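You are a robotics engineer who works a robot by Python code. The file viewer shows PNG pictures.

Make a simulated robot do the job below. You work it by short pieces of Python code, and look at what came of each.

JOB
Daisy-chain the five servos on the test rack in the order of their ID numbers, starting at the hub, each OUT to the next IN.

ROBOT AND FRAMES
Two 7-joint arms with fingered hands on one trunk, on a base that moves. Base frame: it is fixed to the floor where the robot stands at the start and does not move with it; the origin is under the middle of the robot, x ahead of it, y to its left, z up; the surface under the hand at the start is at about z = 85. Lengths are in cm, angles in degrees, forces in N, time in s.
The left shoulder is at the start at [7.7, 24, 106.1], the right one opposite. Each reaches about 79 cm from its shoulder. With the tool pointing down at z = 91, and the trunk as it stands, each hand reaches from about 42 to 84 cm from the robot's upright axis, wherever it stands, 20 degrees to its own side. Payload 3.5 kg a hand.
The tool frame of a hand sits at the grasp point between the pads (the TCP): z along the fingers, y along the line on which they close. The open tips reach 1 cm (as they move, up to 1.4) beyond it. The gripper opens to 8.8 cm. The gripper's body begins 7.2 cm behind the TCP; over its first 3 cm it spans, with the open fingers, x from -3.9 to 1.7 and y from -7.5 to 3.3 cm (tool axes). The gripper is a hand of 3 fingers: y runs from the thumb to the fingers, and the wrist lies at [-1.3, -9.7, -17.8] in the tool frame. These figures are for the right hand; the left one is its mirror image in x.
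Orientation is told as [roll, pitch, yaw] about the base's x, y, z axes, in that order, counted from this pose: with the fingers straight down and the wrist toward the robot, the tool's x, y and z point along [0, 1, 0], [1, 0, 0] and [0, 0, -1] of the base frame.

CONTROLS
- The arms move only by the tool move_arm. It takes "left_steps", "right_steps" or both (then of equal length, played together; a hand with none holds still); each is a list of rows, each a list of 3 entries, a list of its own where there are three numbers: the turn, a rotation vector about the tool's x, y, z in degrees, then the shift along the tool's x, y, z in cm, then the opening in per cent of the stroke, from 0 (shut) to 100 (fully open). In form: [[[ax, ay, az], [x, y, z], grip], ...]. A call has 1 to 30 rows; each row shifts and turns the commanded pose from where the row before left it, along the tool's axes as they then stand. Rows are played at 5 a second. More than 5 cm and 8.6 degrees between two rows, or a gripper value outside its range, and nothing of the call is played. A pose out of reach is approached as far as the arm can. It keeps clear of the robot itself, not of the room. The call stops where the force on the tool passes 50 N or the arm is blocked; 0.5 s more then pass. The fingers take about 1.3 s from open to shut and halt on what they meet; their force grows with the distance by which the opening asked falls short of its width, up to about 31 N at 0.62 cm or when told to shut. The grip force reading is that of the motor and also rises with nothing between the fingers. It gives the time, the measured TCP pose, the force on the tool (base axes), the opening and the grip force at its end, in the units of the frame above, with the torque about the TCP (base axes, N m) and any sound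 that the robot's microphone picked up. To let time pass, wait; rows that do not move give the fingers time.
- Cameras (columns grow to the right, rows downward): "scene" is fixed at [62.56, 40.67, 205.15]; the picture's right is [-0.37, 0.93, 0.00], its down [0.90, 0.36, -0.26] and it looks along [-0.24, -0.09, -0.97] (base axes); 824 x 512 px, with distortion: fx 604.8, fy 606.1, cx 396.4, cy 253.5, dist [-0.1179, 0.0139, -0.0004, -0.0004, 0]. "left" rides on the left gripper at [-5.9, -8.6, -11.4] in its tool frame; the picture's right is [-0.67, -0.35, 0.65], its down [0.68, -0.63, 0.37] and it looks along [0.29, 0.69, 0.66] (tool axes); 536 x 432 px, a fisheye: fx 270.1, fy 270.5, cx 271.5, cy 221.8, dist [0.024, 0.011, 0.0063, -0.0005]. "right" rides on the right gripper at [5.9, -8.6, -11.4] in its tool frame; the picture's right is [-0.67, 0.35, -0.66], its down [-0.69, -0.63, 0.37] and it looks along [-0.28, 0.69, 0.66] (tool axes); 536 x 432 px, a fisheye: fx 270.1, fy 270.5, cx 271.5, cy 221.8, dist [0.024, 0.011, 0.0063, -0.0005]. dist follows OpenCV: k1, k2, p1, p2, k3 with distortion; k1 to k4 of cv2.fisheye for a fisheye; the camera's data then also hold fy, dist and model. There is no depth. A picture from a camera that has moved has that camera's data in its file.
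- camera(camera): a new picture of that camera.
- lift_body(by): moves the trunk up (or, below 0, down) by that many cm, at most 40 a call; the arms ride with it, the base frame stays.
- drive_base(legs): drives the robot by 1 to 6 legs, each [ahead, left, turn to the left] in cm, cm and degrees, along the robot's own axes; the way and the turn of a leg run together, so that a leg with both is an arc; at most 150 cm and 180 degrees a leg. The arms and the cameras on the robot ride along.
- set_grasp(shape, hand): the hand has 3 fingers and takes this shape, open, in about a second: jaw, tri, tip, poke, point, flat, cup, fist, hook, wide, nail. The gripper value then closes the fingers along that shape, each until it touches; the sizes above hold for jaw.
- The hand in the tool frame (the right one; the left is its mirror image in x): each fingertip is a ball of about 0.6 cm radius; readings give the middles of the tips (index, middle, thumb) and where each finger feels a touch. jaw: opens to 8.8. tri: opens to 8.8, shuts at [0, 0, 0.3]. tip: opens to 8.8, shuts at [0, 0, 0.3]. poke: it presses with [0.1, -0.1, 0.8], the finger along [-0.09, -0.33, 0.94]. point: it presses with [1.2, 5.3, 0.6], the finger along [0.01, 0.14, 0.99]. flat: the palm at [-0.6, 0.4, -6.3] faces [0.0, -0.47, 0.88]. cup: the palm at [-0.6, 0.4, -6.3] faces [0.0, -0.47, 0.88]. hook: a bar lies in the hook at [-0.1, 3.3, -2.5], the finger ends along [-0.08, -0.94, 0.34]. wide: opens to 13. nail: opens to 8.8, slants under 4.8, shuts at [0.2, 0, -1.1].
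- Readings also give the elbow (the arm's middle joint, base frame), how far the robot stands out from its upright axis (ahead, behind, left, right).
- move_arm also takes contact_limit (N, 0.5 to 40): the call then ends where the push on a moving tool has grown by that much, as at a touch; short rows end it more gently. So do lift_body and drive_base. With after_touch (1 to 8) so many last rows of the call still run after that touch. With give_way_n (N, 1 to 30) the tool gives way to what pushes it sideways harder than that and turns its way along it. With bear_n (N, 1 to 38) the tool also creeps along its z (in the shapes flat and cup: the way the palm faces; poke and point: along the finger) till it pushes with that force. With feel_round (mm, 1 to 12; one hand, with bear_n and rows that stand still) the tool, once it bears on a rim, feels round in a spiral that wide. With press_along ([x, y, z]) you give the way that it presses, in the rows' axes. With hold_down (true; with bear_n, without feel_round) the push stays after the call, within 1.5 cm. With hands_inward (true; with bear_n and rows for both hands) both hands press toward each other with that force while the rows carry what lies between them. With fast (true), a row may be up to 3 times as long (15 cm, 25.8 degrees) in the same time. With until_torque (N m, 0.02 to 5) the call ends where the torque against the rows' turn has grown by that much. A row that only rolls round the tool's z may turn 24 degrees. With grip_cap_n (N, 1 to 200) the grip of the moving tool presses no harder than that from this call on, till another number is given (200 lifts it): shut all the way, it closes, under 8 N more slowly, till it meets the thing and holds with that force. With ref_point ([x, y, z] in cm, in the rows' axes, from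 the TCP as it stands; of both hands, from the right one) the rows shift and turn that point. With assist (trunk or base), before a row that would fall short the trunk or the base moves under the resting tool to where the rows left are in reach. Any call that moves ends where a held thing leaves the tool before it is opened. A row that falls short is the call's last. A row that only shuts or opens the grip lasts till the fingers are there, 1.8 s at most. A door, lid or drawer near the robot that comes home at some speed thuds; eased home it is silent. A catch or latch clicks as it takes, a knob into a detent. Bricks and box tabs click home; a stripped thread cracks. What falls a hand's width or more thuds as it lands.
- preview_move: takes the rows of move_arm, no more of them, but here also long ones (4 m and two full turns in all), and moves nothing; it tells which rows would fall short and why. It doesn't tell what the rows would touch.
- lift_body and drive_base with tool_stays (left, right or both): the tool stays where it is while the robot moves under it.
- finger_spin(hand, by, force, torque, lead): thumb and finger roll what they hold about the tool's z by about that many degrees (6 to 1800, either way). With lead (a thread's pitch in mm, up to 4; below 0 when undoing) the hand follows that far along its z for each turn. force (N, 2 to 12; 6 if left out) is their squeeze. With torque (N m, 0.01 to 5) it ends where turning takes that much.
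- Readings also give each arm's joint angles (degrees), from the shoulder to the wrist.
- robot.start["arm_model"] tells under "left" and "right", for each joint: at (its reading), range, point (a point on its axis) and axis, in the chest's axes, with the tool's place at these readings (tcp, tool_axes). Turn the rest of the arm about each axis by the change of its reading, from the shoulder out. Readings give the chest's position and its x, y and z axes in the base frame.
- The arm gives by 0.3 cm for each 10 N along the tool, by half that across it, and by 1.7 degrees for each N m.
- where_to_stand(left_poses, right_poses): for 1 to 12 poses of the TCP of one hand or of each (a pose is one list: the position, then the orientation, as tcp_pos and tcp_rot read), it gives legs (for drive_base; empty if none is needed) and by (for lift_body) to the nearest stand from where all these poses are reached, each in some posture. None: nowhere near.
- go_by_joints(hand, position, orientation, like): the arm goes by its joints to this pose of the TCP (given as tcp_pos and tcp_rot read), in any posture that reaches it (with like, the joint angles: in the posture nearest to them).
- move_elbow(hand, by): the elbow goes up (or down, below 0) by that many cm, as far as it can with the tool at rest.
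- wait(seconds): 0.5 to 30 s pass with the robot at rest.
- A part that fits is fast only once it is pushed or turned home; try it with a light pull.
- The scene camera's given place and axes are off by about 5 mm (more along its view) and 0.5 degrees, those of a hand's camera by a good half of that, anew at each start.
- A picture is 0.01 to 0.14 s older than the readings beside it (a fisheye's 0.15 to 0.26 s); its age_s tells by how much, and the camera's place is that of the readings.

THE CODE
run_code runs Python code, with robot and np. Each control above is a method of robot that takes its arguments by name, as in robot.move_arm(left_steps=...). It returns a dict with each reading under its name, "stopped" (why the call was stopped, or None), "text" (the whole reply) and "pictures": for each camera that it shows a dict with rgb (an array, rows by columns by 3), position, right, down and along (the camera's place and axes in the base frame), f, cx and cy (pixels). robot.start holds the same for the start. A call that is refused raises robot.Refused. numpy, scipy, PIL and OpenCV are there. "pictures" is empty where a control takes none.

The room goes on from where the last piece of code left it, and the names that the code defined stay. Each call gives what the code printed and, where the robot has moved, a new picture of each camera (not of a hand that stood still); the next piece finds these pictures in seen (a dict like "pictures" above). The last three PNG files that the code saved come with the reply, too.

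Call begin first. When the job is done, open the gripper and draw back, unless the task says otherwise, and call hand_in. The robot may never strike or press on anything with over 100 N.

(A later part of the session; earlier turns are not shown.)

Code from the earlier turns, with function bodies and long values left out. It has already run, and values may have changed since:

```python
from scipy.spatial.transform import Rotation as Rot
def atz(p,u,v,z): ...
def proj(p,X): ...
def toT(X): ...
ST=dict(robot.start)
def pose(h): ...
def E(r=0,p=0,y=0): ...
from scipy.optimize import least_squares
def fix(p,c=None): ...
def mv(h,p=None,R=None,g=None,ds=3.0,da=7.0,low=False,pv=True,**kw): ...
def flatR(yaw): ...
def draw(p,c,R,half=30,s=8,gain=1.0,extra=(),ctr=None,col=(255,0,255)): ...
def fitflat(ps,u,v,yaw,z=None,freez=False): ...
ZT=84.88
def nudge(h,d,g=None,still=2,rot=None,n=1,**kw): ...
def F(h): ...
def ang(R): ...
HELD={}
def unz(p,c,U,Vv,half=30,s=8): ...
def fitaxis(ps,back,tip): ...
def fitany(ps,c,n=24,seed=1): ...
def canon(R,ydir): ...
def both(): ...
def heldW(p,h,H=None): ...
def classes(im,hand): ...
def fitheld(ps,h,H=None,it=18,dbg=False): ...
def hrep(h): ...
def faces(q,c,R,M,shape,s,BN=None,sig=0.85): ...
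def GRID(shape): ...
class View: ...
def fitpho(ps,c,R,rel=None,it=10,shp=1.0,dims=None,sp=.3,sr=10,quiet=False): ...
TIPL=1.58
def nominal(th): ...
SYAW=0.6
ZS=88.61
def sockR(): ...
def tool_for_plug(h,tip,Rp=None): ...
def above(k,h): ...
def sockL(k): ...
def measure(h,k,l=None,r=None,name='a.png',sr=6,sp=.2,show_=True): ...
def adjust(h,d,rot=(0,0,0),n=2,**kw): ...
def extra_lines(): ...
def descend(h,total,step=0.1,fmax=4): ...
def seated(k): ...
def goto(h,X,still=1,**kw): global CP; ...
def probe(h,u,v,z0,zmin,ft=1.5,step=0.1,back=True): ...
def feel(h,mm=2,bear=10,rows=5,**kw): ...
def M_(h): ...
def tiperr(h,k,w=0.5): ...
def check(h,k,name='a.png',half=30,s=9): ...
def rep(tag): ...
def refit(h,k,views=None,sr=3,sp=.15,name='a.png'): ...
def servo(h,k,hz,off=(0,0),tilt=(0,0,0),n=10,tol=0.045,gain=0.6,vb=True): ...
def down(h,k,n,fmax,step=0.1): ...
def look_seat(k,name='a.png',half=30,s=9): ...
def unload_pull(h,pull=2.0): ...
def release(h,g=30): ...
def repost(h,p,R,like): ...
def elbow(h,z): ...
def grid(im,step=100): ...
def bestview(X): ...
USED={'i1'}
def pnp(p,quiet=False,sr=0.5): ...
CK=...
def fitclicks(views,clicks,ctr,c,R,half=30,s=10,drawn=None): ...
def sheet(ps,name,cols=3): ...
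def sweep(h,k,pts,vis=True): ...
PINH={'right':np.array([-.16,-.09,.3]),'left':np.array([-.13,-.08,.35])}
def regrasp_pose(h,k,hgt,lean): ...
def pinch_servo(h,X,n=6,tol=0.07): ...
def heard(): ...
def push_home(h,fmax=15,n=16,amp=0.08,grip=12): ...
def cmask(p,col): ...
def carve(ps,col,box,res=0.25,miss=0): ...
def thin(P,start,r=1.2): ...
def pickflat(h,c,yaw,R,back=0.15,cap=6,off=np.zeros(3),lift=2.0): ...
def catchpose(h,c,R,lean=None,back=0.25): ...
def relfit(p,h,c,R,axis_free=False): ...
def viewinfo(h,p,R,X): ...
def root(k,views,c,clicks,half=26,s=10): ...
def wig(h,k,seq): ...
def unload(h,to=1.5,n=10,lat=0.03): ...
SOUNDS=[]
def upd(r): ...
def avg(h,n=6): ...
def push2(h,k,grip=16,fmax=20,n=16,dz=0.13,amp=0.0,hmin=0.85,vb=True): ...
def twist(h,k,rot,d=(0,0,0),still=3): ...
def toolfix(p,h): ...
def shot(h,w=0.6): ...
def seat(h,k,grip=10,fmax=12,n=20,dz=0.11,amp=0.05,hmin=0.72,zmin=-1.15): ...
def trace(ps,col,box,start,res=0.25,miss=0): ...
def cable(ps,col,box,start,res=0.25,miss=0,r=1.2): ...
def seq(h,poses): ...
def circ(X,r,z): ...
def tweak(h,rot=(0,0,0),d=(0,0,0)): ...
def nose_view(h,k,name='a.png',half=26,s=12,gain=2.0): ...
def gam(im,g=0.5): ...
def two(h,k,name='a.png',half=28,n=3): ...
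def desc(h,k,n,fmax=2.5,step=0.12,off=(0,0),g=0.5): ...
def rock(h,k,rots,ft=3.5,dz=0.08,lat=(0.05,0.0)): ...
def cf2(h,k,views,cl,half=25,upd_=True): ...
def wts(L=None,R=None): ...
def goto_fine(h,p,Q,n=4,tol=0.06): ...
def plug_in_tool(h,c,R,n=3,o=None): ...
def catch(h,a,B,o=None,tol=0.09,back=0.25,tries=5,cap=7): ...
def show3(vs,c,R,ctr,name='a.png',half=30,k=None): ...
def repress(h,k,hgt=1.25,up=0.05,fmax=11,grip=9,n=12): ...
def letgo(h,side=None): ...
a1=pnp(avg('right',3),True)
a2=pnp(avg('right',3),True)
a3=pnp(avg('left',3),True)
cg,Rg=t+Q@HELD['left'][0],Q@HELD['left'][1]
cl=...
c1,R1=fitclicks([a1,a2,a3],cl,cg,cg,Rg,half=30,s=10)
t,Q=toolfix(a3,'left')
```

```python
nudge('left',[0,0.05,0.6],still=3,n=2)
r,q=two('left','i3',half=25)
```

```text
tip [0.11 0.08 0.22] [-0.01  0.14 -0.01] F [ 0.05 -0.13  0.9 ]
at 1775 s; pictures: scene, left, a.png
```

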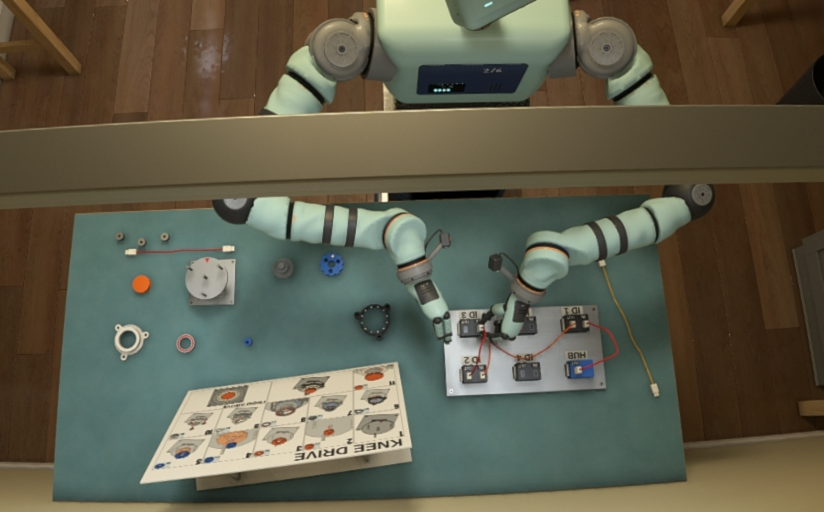

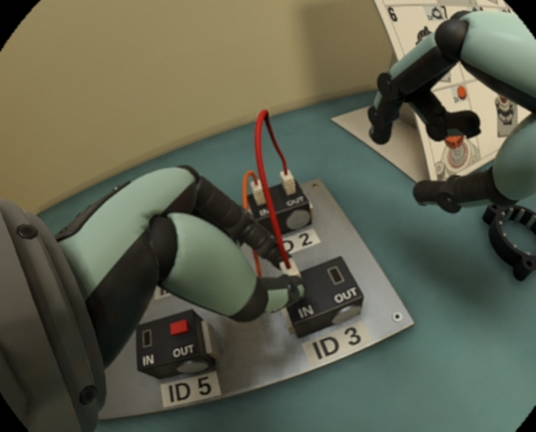

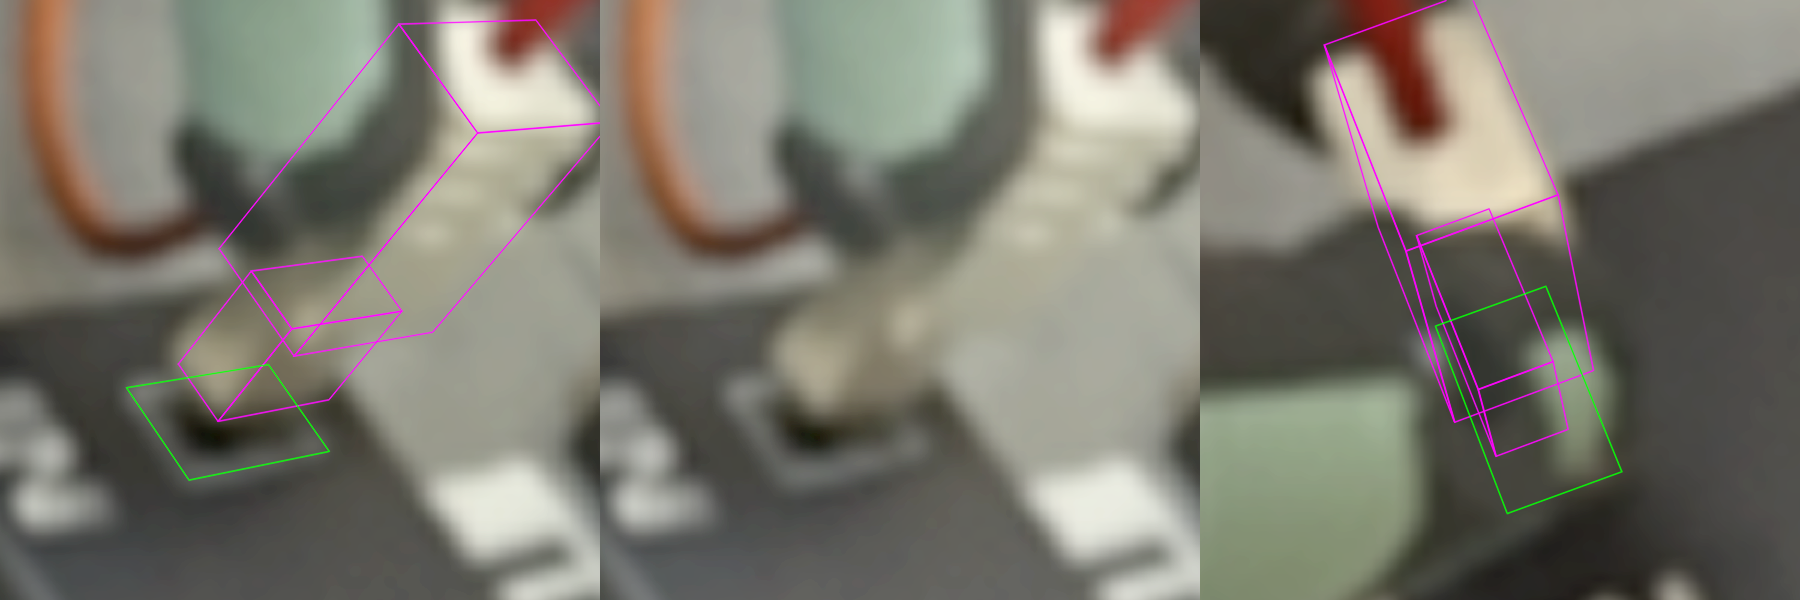

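```python
servo('left','i3',0.15,off=(0,0.07),gain=.8,tol=0.035)
desc('left','i3',8,fmax=1.8,off=(0,0.07),step=0.1,g=0.4)
r,q=two('left','i3',half=27)
```

```text
err [0.11 0.08 0.22] ang [-0.02  0.15 -0.01] F [ 0.77 -0.23 -0.3 ]
err [0.02 0.08 0.16] ang [-0.02  0.12 -0.01] F [-0.78  0.45 -0.6 ]
tip [-0.02  0.07  0.06] F [ 0.15 -0.02  0.03]
tip [-0.    0.07 -0.02] F [-0.12 -0.47 -0.21]
tip [ 0.01  0.08 -0.05] F [-0.05  0.15  1.02]
tip [ 0.    0.   -0.14] F [-0.04  0.19  1.78]
tip [ 0.03  0.05 -0.21] F [0.25 0.23 3.36]
tip [ 0.04  0.05 -0.21] [-0.11  0.1  -0.03] F [ 1.35 -0.15  4.5 ]
at 1783 s; pictures: scene, left, a.png
```

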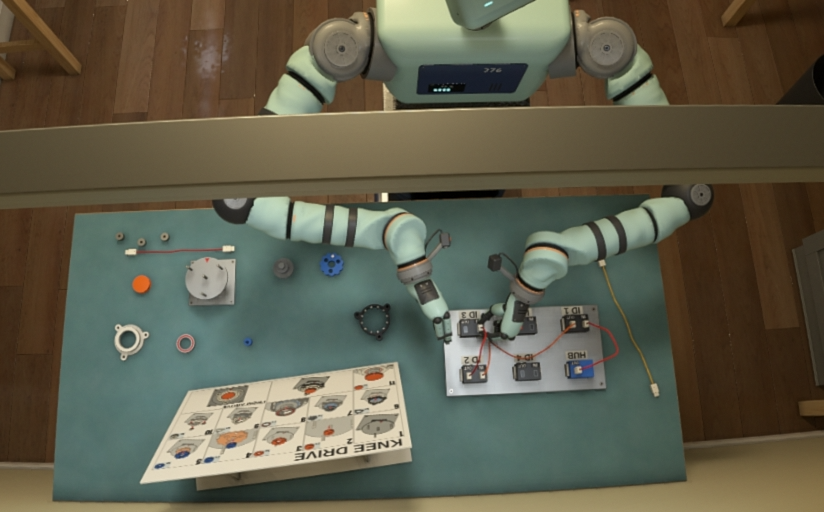

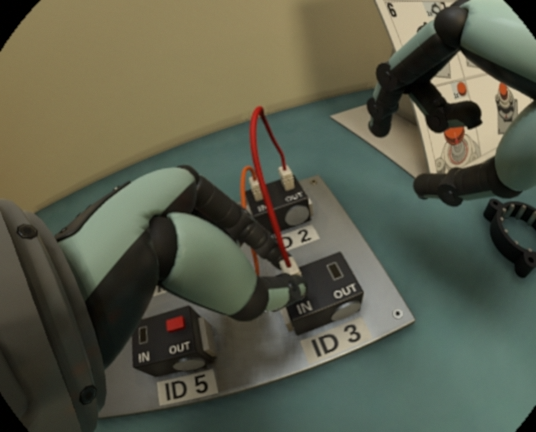

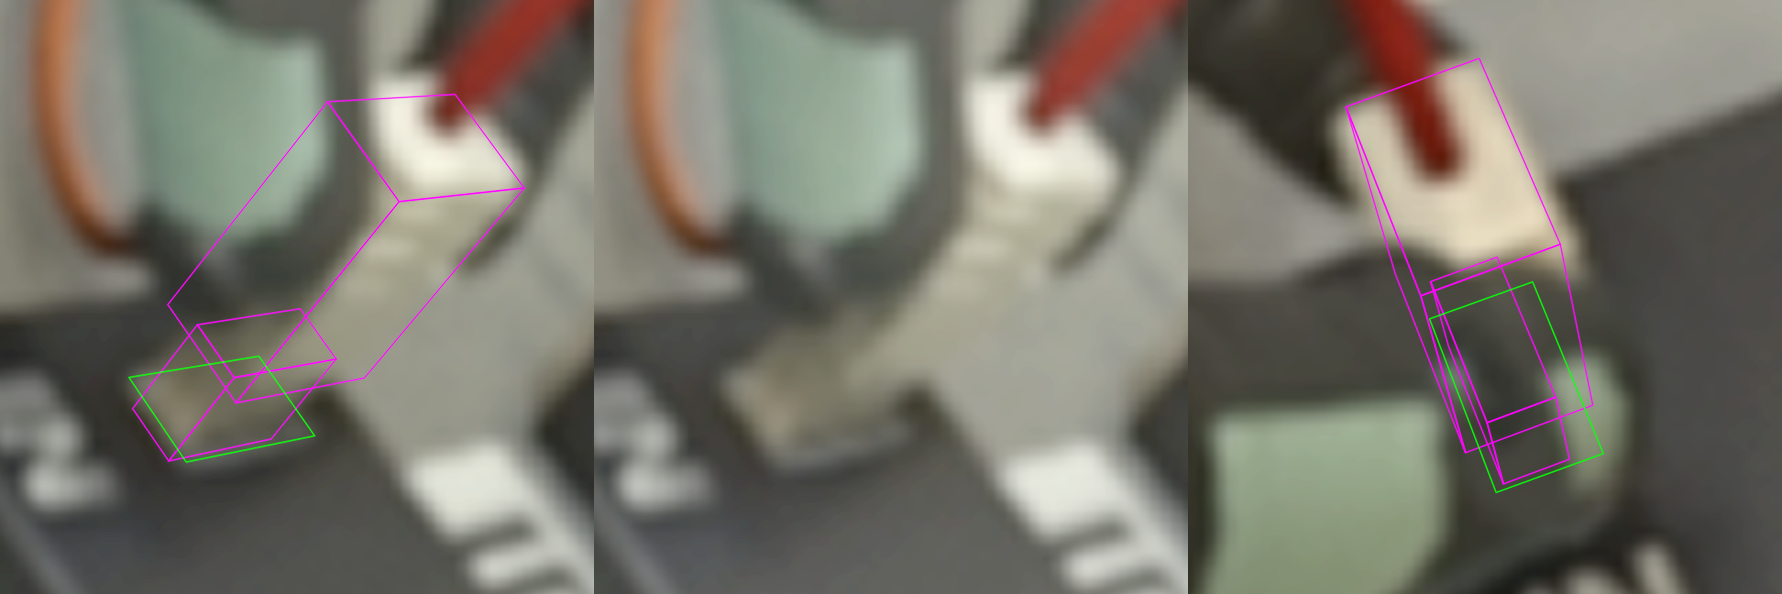

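```python
rock('left','i3',[(0,0,2),(0,0,-2),(0,-1.5,-2),(0,1.5,2),(0,1.5,0),(0,-1.5,0)],ft=5.0,dz=0.08,lat=(0.05,0.02))
r,q=two('left','i3',half=27)
```

```text
(0, 0, 2) tip [ 0.09  0.12 -0.25] [-0.2  0.2  2. ] F [0.   0.48 4.07]
(0, 0, -2) tip [ 0.16  0.15 -0.34] [-0.2 -0.3  0. ] F [-0.17  0.3   5.12]
(0, -1.5, -2) tip [ 0.13  0.25 -0.42] [ 0.2 -1.7 -2.1] F [1.04 0.5  6.31]
(0, 1.5, 2) tip [ 0.13  0.3  -0.43] [ 0.2 -0.1 -0.1] F [0.77 0.77 5.99]
(0, 1.5, 0) tip [ 0.15  0.26 -0.44] [ 0.2  1.4 -0. ] F [0.51 0.95 5.  ]
(0, -1.5, 0) tip [ 0.14  0.28 -0.44] [ 0.1 -0.1 -0. ] F [1.15 0.8  4.94]
tip [ 0.13  0.28 -0.44] [ 0.13 -0.05 -0.04] F [1.7  0.89 4.5 ]
at 1791 s; pictures: scene, a.png
```

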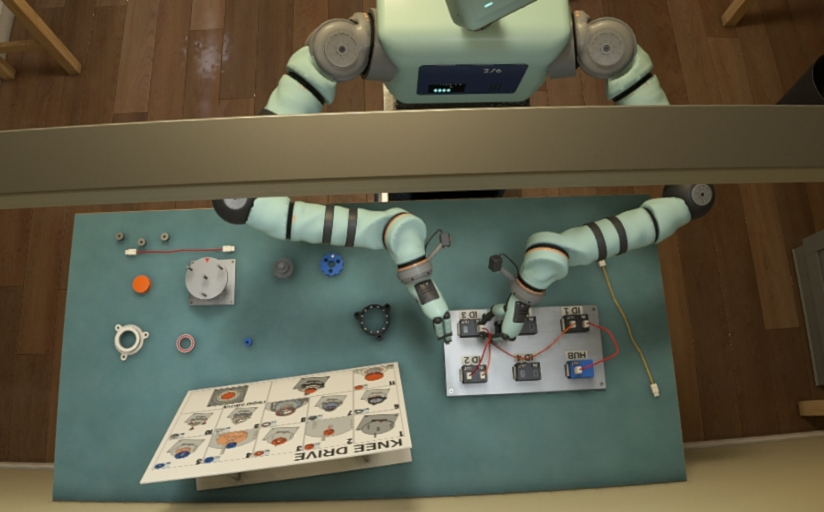

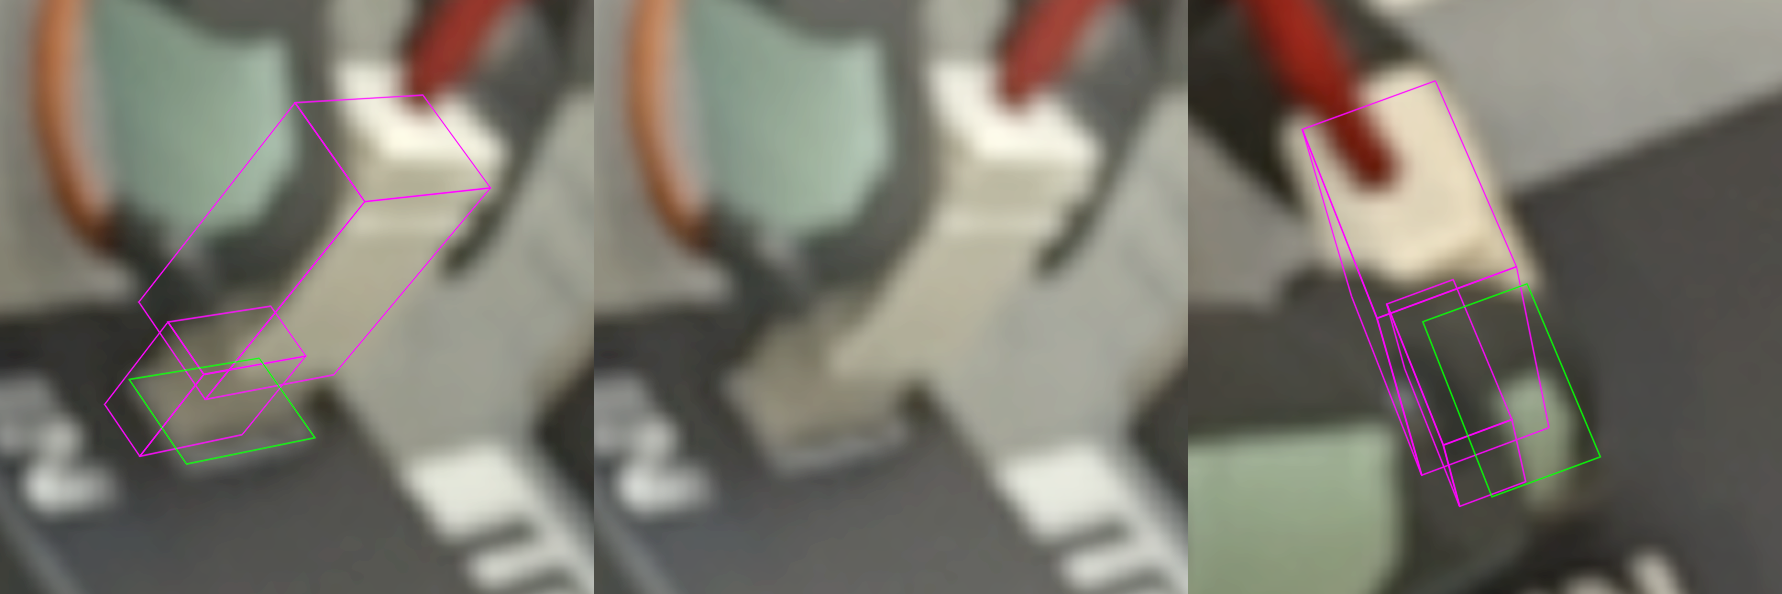

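```python
wig('left','i3',[((0.0,-0.12,0.1),(0,0,0)),((0.0,-0.12,0.0),(0,0,0)),((0,-0.08,0),(0,0,0))])
r,q=two('left','i3',half=27)
```

```text
(0.0, -0.12, 0.1) (0, 0, 0) tip [ 0.12  0.16 -0.43] [ 0.2 -0.1 -0. ] F [1.15 0.58 4.19] []
(0.0, -0.12, 0.0) (0, 0, 0) tip [ 0.14  0.03 -0.4 ] [ 0.1 -0.  -0. ] F [0.89 0.93 3.16] []
(0, -0.08, 0) (0, 0, 0) tip [ 0.09 -0.08 -0.41] [ 0.2 -0.1  0. ] F [1.47 1.12 4.63] []
tip [ 0.09 -0.09 -0.41] [ 0.16 -0.09  0.04] F [1.67 1.56 3.2 ]
at 1795 s; pictures: scene, left, a.png
```

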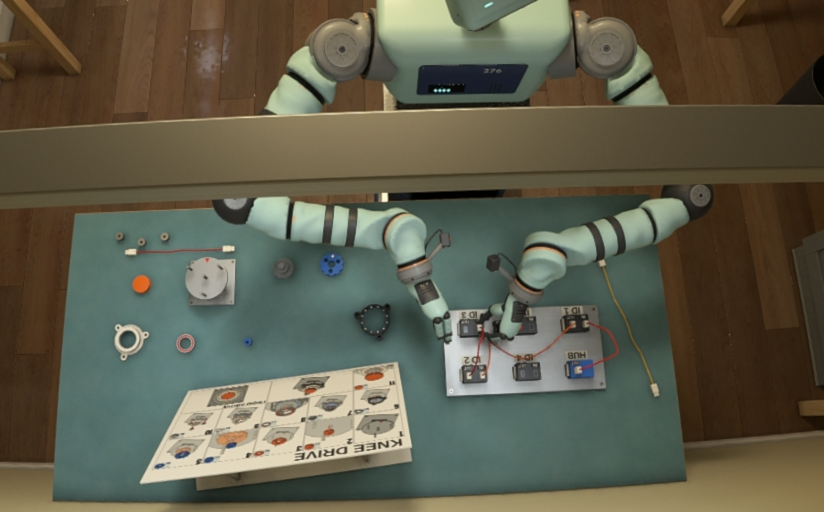

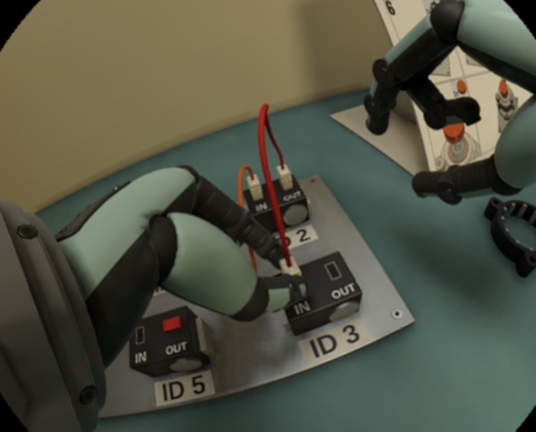

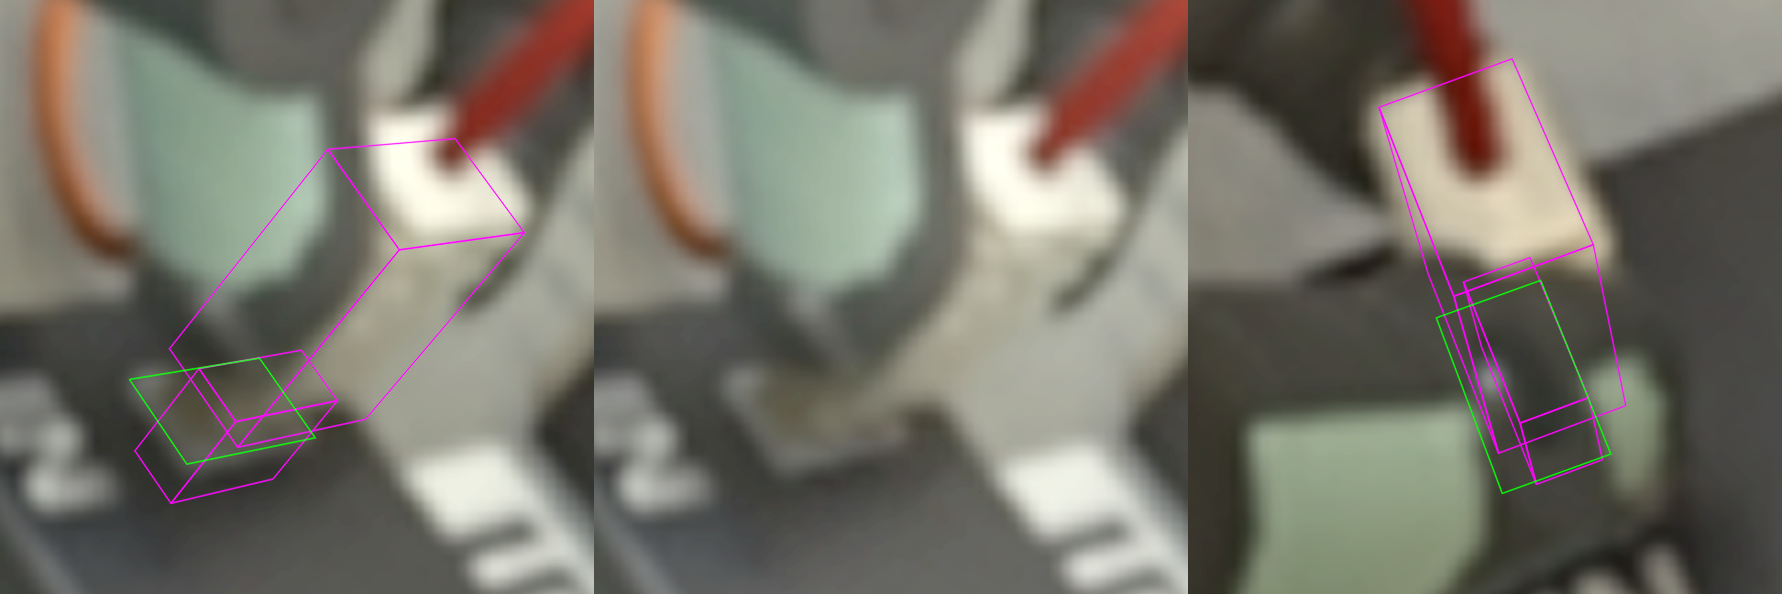

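```python
def cf3(h,k,views,cl,half=27):
    s=600//(2*half); t,Q=toolfix(views[-1],h); c,R=t+Q@HELD[h][0],Q@HELD[h][1]
    # nose is known to be in the socket: add that as a soft constraint
    ob=[(q,np.array(CK[kk]),np.array(unz(q,above(k,0.9),U,Vv,half,s)[1:])) for q,c_ in zip(views,cl) for kk,(U,Vv) in c_.items()]
    mk=lambda x:(c+x[:3],Rot.from_rotvec(x[3:]).as_matrix()@R)
    def f(x):
        a,B=mk(x); lam=(ZS-a[2])/B[2,2]; P=a+lam*B[:,2]-above(k,0)
        return np.r_[np.concatenate([proj(q,a+B@X)[0]-uv for q,X,uv in ob]),P[:2]/0.03]
    s_=least_squares(f,np.zeros(6),loss='soft_l1',f_scale=.7); c,R=mk(s_.x); print(s_.fun.round(1))
    print('tip',c+TIPL*R[:,2]-above(k,0),'ang',ang(R)-[0,0,SYAW],'pinch in plug',R.T@(t+Q@PINH[h]-c))
    HELD[h]=(Q.T@(c-t),Q.T@R)
    sheet([gam(draw(p,c,R,gain=1.2,half=half,s=s,extra=[sockL(k)],ctr=above(k,.9)),.8) for p in views],'a.png',len(views))
    return c,R
c,R=cf3('left','i3',[r,q],[{'E':(452,158),'C':(410,232),'D':(532,218)},{'E':(1478,165),'A':(1370,96),'D':(1503,56),'C':(1598,240)}])
```

```text
[-1.3  1.   0.  -0.3  0.  -0.7  0.2  0.1  0.2  0.3  0.4 -0.5 -0.4 -0.4  0.   0.1]
tip [-0.    0.01 -0.23] ang [2.3  0.36 1.3 ] pinch in plug [ 0.13  0.02 -0.33]
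at 1795 s; pictures: a.png
```

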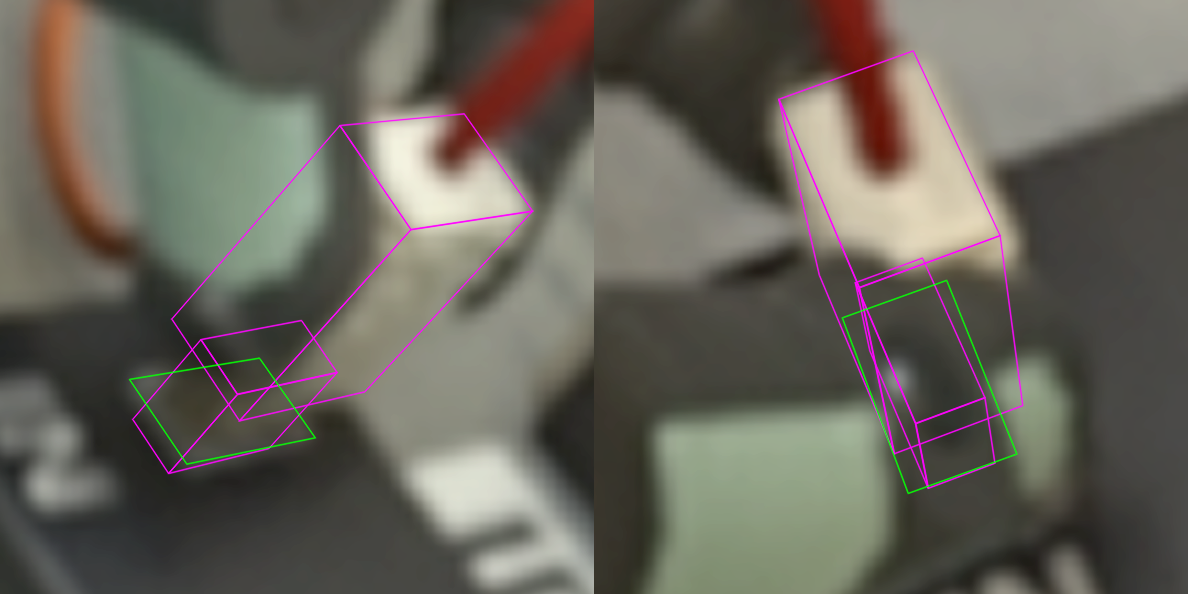

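```python
def rock2(h,k,rots,ft=5,dz=0.08,v0=0.0,ku=0.05,fstop=9):
    e,a,_,_=tiperr(h,k,0)
    for rot in rots:
        f=F(h); d=[np.clip(f[0]*ku,-.08,.08),np.clip((v0-e[1])*0.6,-.1,.1),-dz if f[2]<ft else 0]
        t,Q=pose(h); X=above(k,-0.1); Rr=Rot.from_rotvec(np.radians(rot)).as_matrix()
        r=nudge(h,X+Rr@(t-X)-t+np.array(d,float),rot=rot,n=1,still=4); f=F(h); e,a,_,_=tiperr(h,k,0); print(rot,'tip',e,a.round(1),'F',f)
        if f[2]>fstop or r['stopped']: break
nudge('left',[0,0,0],still=1,grip_cap_n=9)
rock2('left','i3',[(0,0,-2),(0,-1.5,0),(0,1.5,0),(0,0,2),(0,1.5,-2),(0,-1.5,0)],ft=6,v0=0.06)
r,q=two('left','i3',half=27)
```

```text
(0, 0, -2) tip [ 0.03  0.06 -0.25] [ 2.3  0.4 -0.6] F [0.14 0.64 4.41]
(0, -1.5, 0) tip [ 0.11  0.07 -0.29] [ 2.3 -1.  -0.6] F [-0.41  0.58  5.58]
(0, 1.5, 0) tip [ 0.08  0.01 -0.34] [ 2.2  0.4 -0.6] F [0.33 0.61 5.23]
(0, 0, 2) tip [ 0.12  0.1  -0.41] [2.1 0.5 1.2] F [-0.33  0.77  6.11]
(0, 1.5, -2) tip [ 0.09  0.08 -0.48] [ 2.1  1.9 -0.9] F [0.36 0.82 6.57]
(0, -1.5, 0) tip [ 0.08  0.03 -0.49] [ 1.9  0.4 -0.9] F [0.48 1.12 6.83]
tip [ 0.08  0.03 -0.49] [ 1.92  0.43 -0.93] F [1.06 0.19 5.6 ]
at 1803 s; pictures: scene, a.png
```

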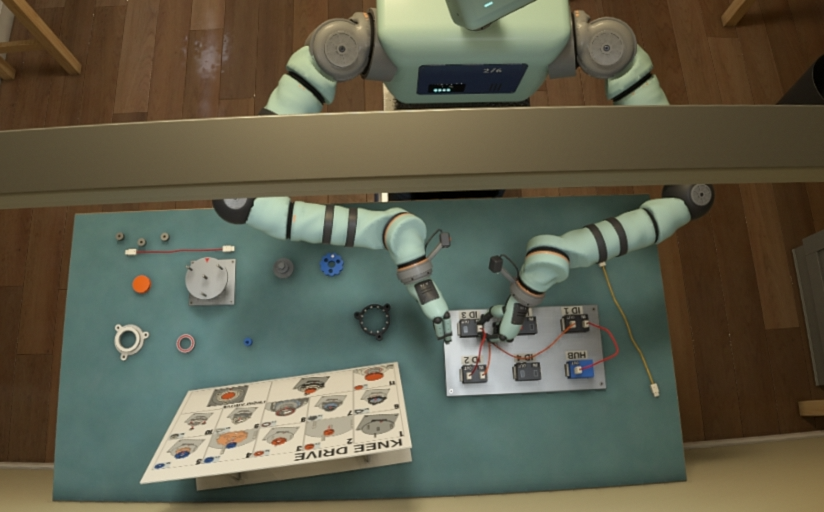

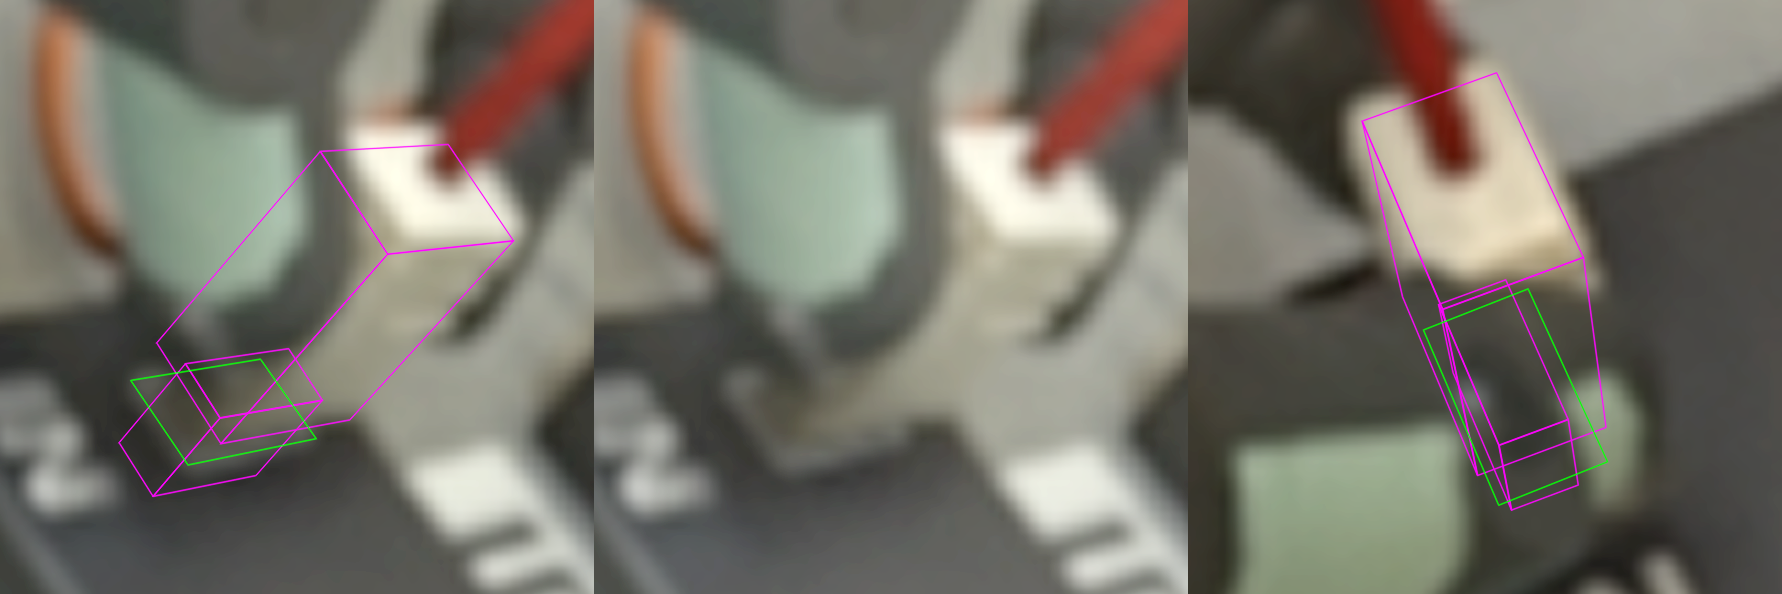

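```python
def seat2(h,k,grip=10,fmax=11.5,n=20,dz=0.11,amp=0.04,hmin=0.74):
    nudge(h,[0,0,0],still=1,grip_cap_n=grip); sg=-1; n0=len(SOUNDS); e,a,q,_=tiperr(h,k,0); v0=e[1]
    for i in range(n):
        f=F(h); lat=[np.clip(f[0]*0.03,-.06,.06),np.clip((v0-e[1])*0.5,-.06,.06)]
        r=nudge(h,[lat[0]+sg*amp*(1 if i==0 else 2),lat[1],-dz],still=3); sg=-sg; f=F(h); op=ST[h+'_opening']
        e,a,q,_=tiperr(h,k,0); t,Q=toolfix(q,h); hp=(t+Q@PINH[h])-above(k,0)
        print(i,'tip',e,'pinch h',hp[2].round(2),'F',f,'open',op)
        if f[2]>fmax or r['stopped'] or hp[2]<hmin: break
    return len(SOUNDS)>n0
tweak('left',d=(0,0,0.16))
USED.add('i3')
print(seat2('left','i3'))
l,q=look_seat('i3',half=28,s=10)
```

```text
0 tip [ 0.08  0.06 -0.37] pinch h 1.39 F [0.58 0.62 8.24] open 0.86
1 tip [ 0.15  0.01 -0.41] pinch h 1.35 F [-0.82  0.71  8.36] open 0.86
*** ['heard: snap']
2 tip [ 0.07 -0.02 -0.61] pinch h 1.15 F [0.39 1.12 7.05] open 0.86
3 tip [ 0.06  0.   -0.69] pinch h 1.06 F [0.7  0.73 7.51] open 0.86
4 tip [ 0.04  0.03 -0.74] pinch h 1.01 F [0.55 0.93 9.03] open 0.86
5 tip [ 0.05 -0.   -0.83] pinch h 0.92 F [-0.26  1.45 11.24] open 0.93
6 tip [ 0.02  0.02 -0.87] pinch h 0.89 F [ 0.34  0.9  11.55] open 0.94
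True
at 1811 s; pictures: scene, left, a.png
```

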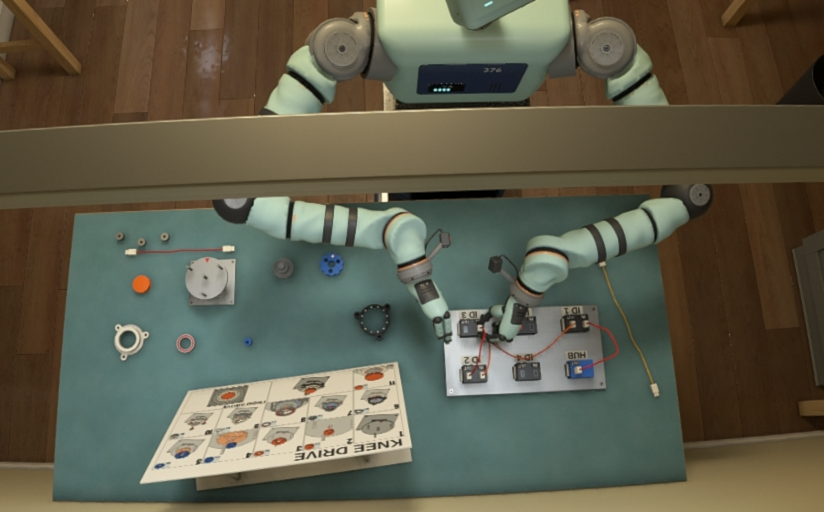

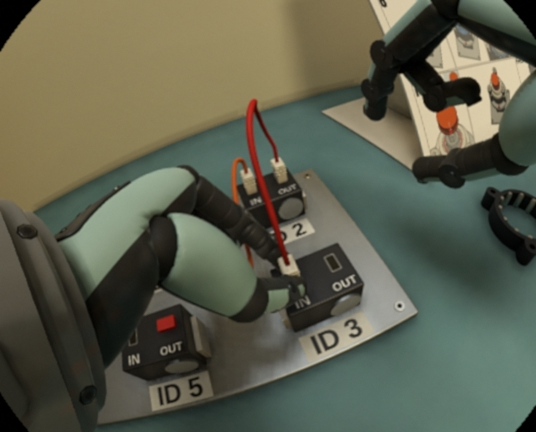

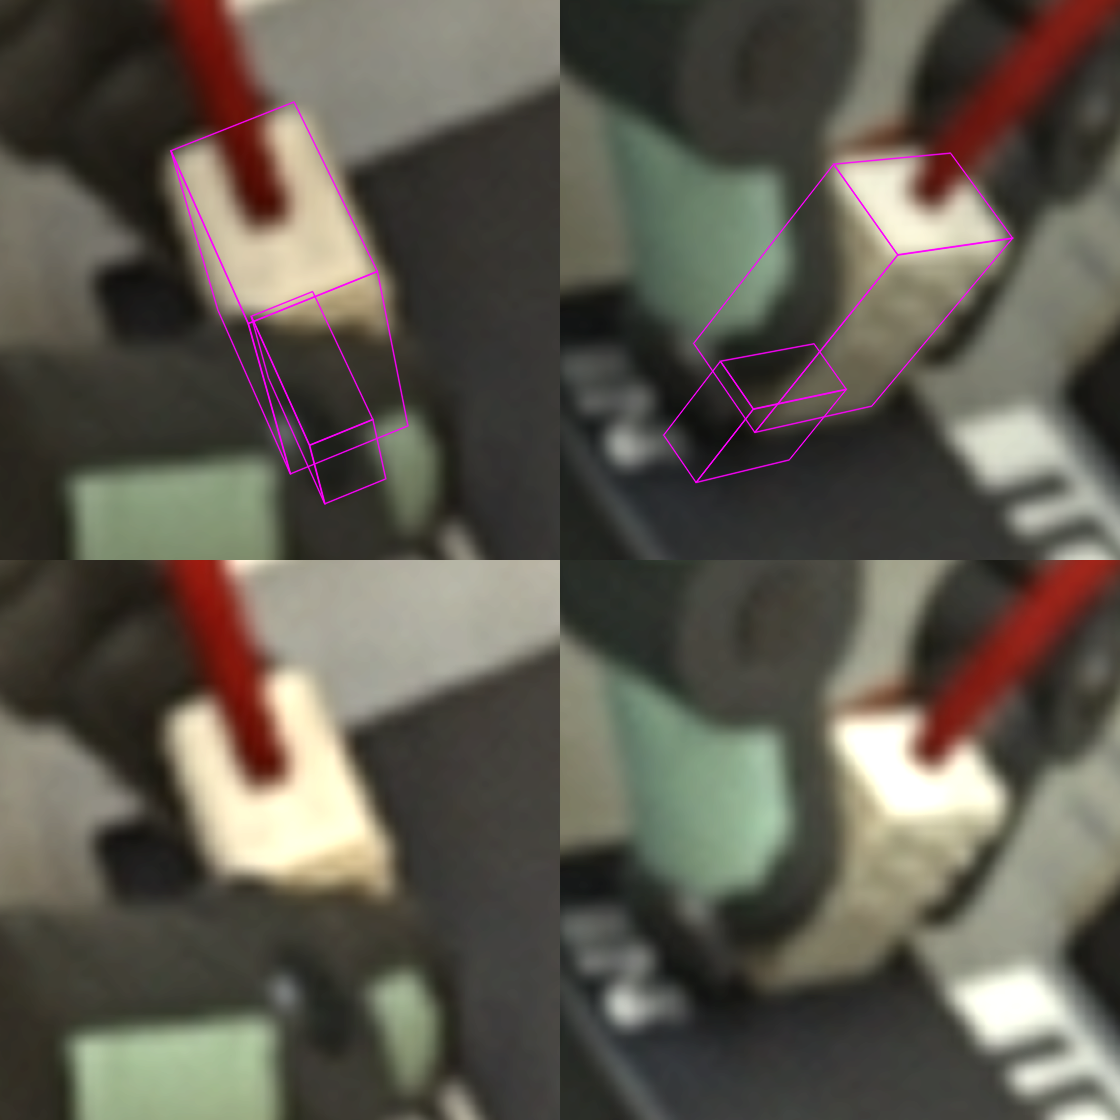

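```python
letgo('left')
l,q=look_seat('i3',half=28,s=10)
mv('left',[57,38,101],E(-15,-10,-10),ds=2)
mv('right',[57,20,101],E(15,-10,10),ds=2)
print(toT(ST['left_elbow']),toT(ST['right_elbow']))
L1=pnp(shot('left',0.6),True); R1_=pnp(shot('right',0),True)
```

```text
[-1.14  0.11  8.4 ]; [0.54 0.05 5.06]; [ 0.56 -0.67  2.86]; 
[ 0.13 -0.08  0.83] 2.72
[ 34.42  72.3  116.44] [ 37.41 -15.26 117.8 ]
at 1821 s; pictures: scene, right, left, a.png
```

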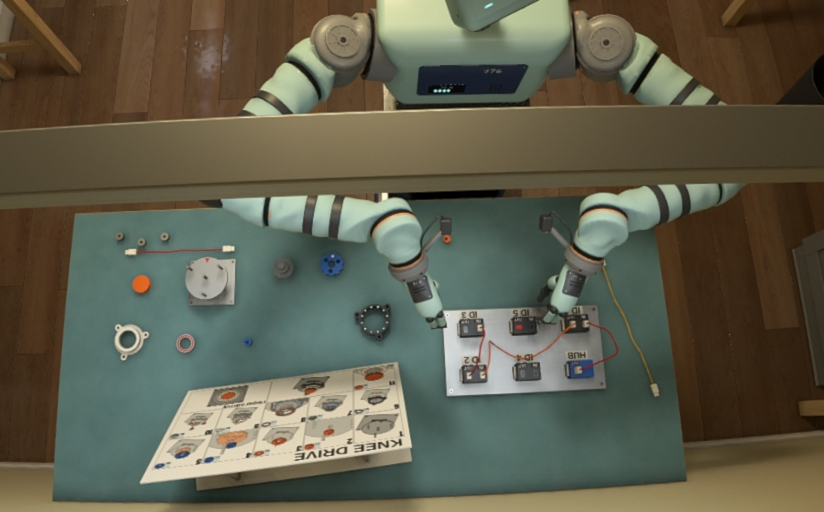

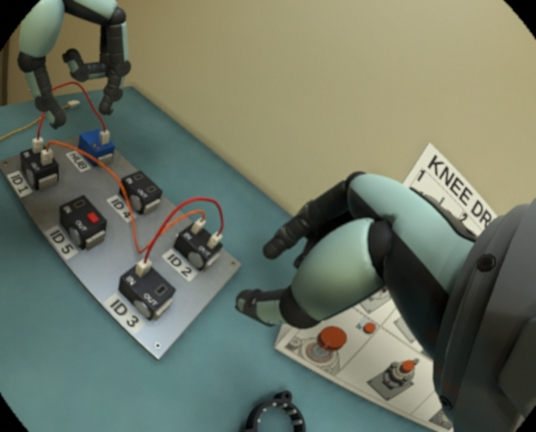

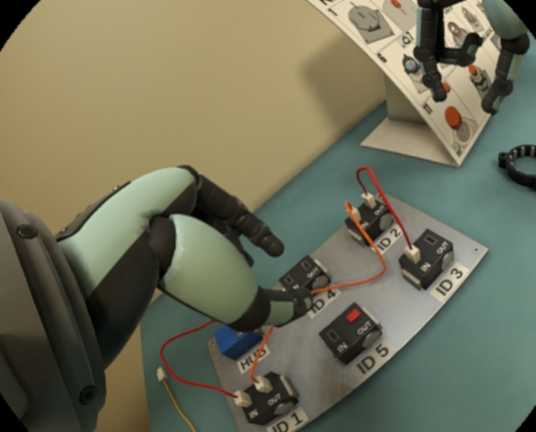

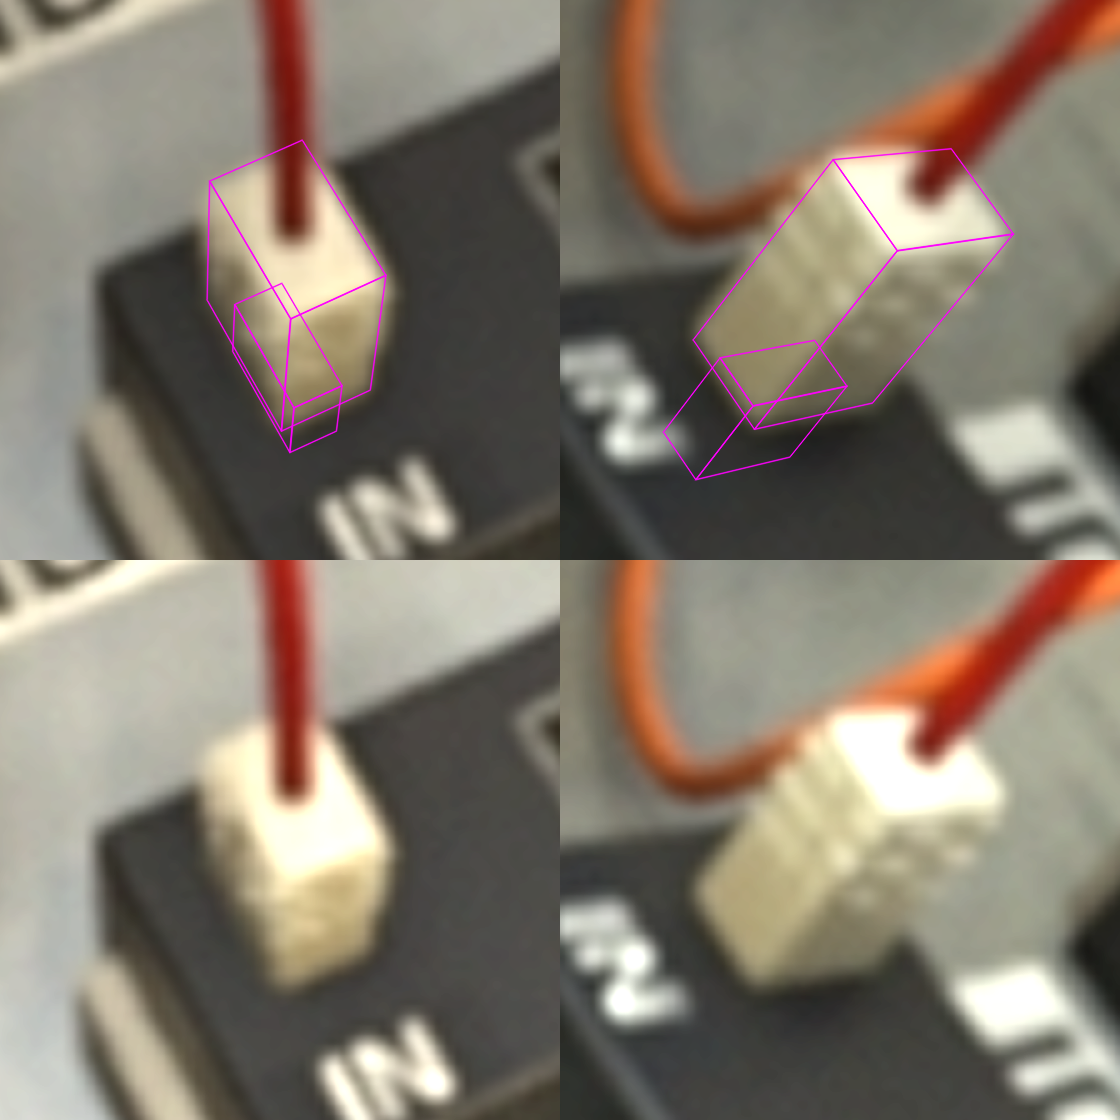

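```python
S1=shot('scene',0)
try:
    C3=cable([L1,R1_,S1],'red',[(56,71),(22,33),(90,100)],above('i3',1.7),res=0.2)
except Exception as e: print(e)
try:
    C2=cable([R1_,S1],'orange',[(56,71),(26,49),(85.7,96)],above('i2',1.7),res=0.2,r=1.5)
except Exception as e: print(e)
mv('left',[52,52,100],E(0,0,0),ds=2.5)
L2=pnp(shot('left',0.6),True)
print(ST['left_joint angles'],toT(ST['left_elbow']))
```

```text
91
[]
421
[]
[79.3, 89.5, -65.7, 132.6, 86.9, -80.4, 93.4] [ 26.01  77.28 121.01]
at 1823 s; pictures: scene, left
```

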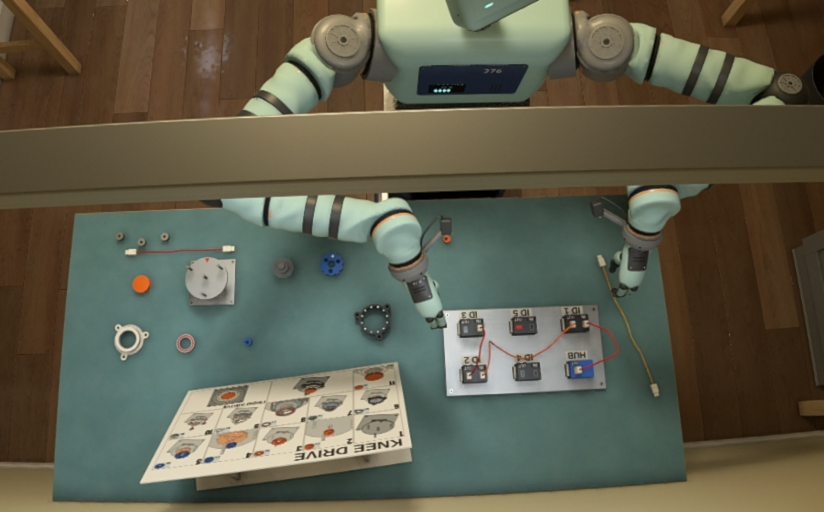

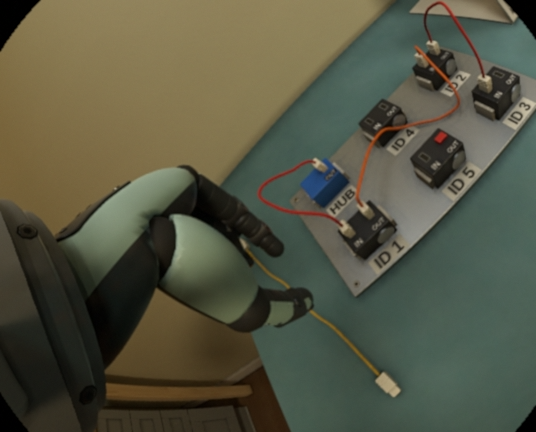

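```python
C3=cable([L1,R1_,L2],'red',[(56,71),(22,33),(90.5,100)],above('i3',2),res=0.2)
C2=cable([L2,R1_],'orange',[(56,71),(26,49),(85.7,96)],above('i2',2),res=0.2,r=1.5)
X=atz(fix(L2),388,384,ZT+.4); print(X)
cY,yY=fitflat([L2],X[0],X[1],195); print(cY,yY)
sheet([draw(L2,cY,flatR(yY),half=25,s=10)],'a.png',1)
```

```text
267
[[58.7, 28.5, 91.5], [58.9, 28.5, 92.6], [59.3, 28.5, 93.8], [59.8, 28.5, 94.9], [60.3, 28.5, 95.9], [60.7, 28.3, 96.8], [61.6, 28.0, 97.4], [62.5, 27.5, 97.5]]
5088
[[67.1, 29.0, 91.7], [66.0, 29.4, 91.8], [64.8, 29.8, 91.2], [63.6, 30.0, 90.7], [62.9, 30.2, 90.0], [61.5, 30.3, 88.5], [61.0, 30.8, 87.3], [61.7, 31.3, 86.1], [63.6, 34.7, 86.3], [64.2, 35.9, 86.5], [64.6, 36.9, 87.1], [64.6, 38.0, 87.9], [64.5, 39.1, 88.9], [64.2, 40.5, 89.3], [63.7, 41.7, 89.7], [62.8, 42.5, 90.3], [61.9, 42.4, 91.3], [61.3, 41.5, 92.2], [60.6, 40.5, 93.0], [59.3, 40.4, 94.2], [58.3, 40.6, 95.0], [57.3, 40.4, 95.7], [59.9, 42.6, 93.3], [60.3, 43.6, 92.4], [60.2, 44.6, 91.8], [59.2, 45.9, 91.7], [58.5, 46.6, 91.2], [58.9, 44.8, 92.9], [56.8, 45.2, 95.7]]
[44.84 55.37 85.28]
[45.13 55.47 85.28] 194.73732941574235
at 1823 s; pictures: a.png
```

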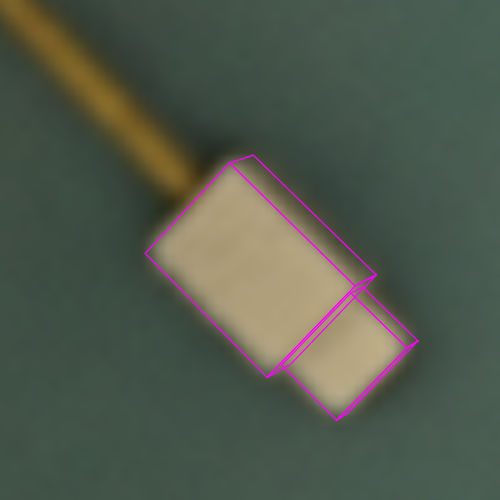

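```python
Rp=E(8,0,-75)
print(seq('left',[([60,62,102],E(0,0,-35)),([70,63.5,98],Rp),([71.6,63.8,86],Rp)]))
mv('left',[60,62,102],E(0,0,-35)); mv('left',[69,63.5,94],Rp)
print(ST['left_joint angles'],toT(ST['left_elbow']))
l=shot('left',0.6); S1=shot('scene',0)
X=atz(fix(S1),655,390,ZT+.4); print(X)
sheet([draw(l,X,None,half=50,s=5,gain=1.3)],'a.png',1)
```

```text
(False, 'left hand would fall short: row 9 (row 9: the arm is stretched; short by 3.1 cm and 0.0 degrees; the last pose is in reach with the trunk moved by -15.0 cm; with assist the robot looks for a place from which the rows are in reach)')
[72.8, 60.2, -54.2, 46.8, 142.4, -88.7, -56.3] [ 36.33  69.87 112.49]
[71.8  63.76 85.28]
at 1827 s; pictures: scene, left, a.png
```

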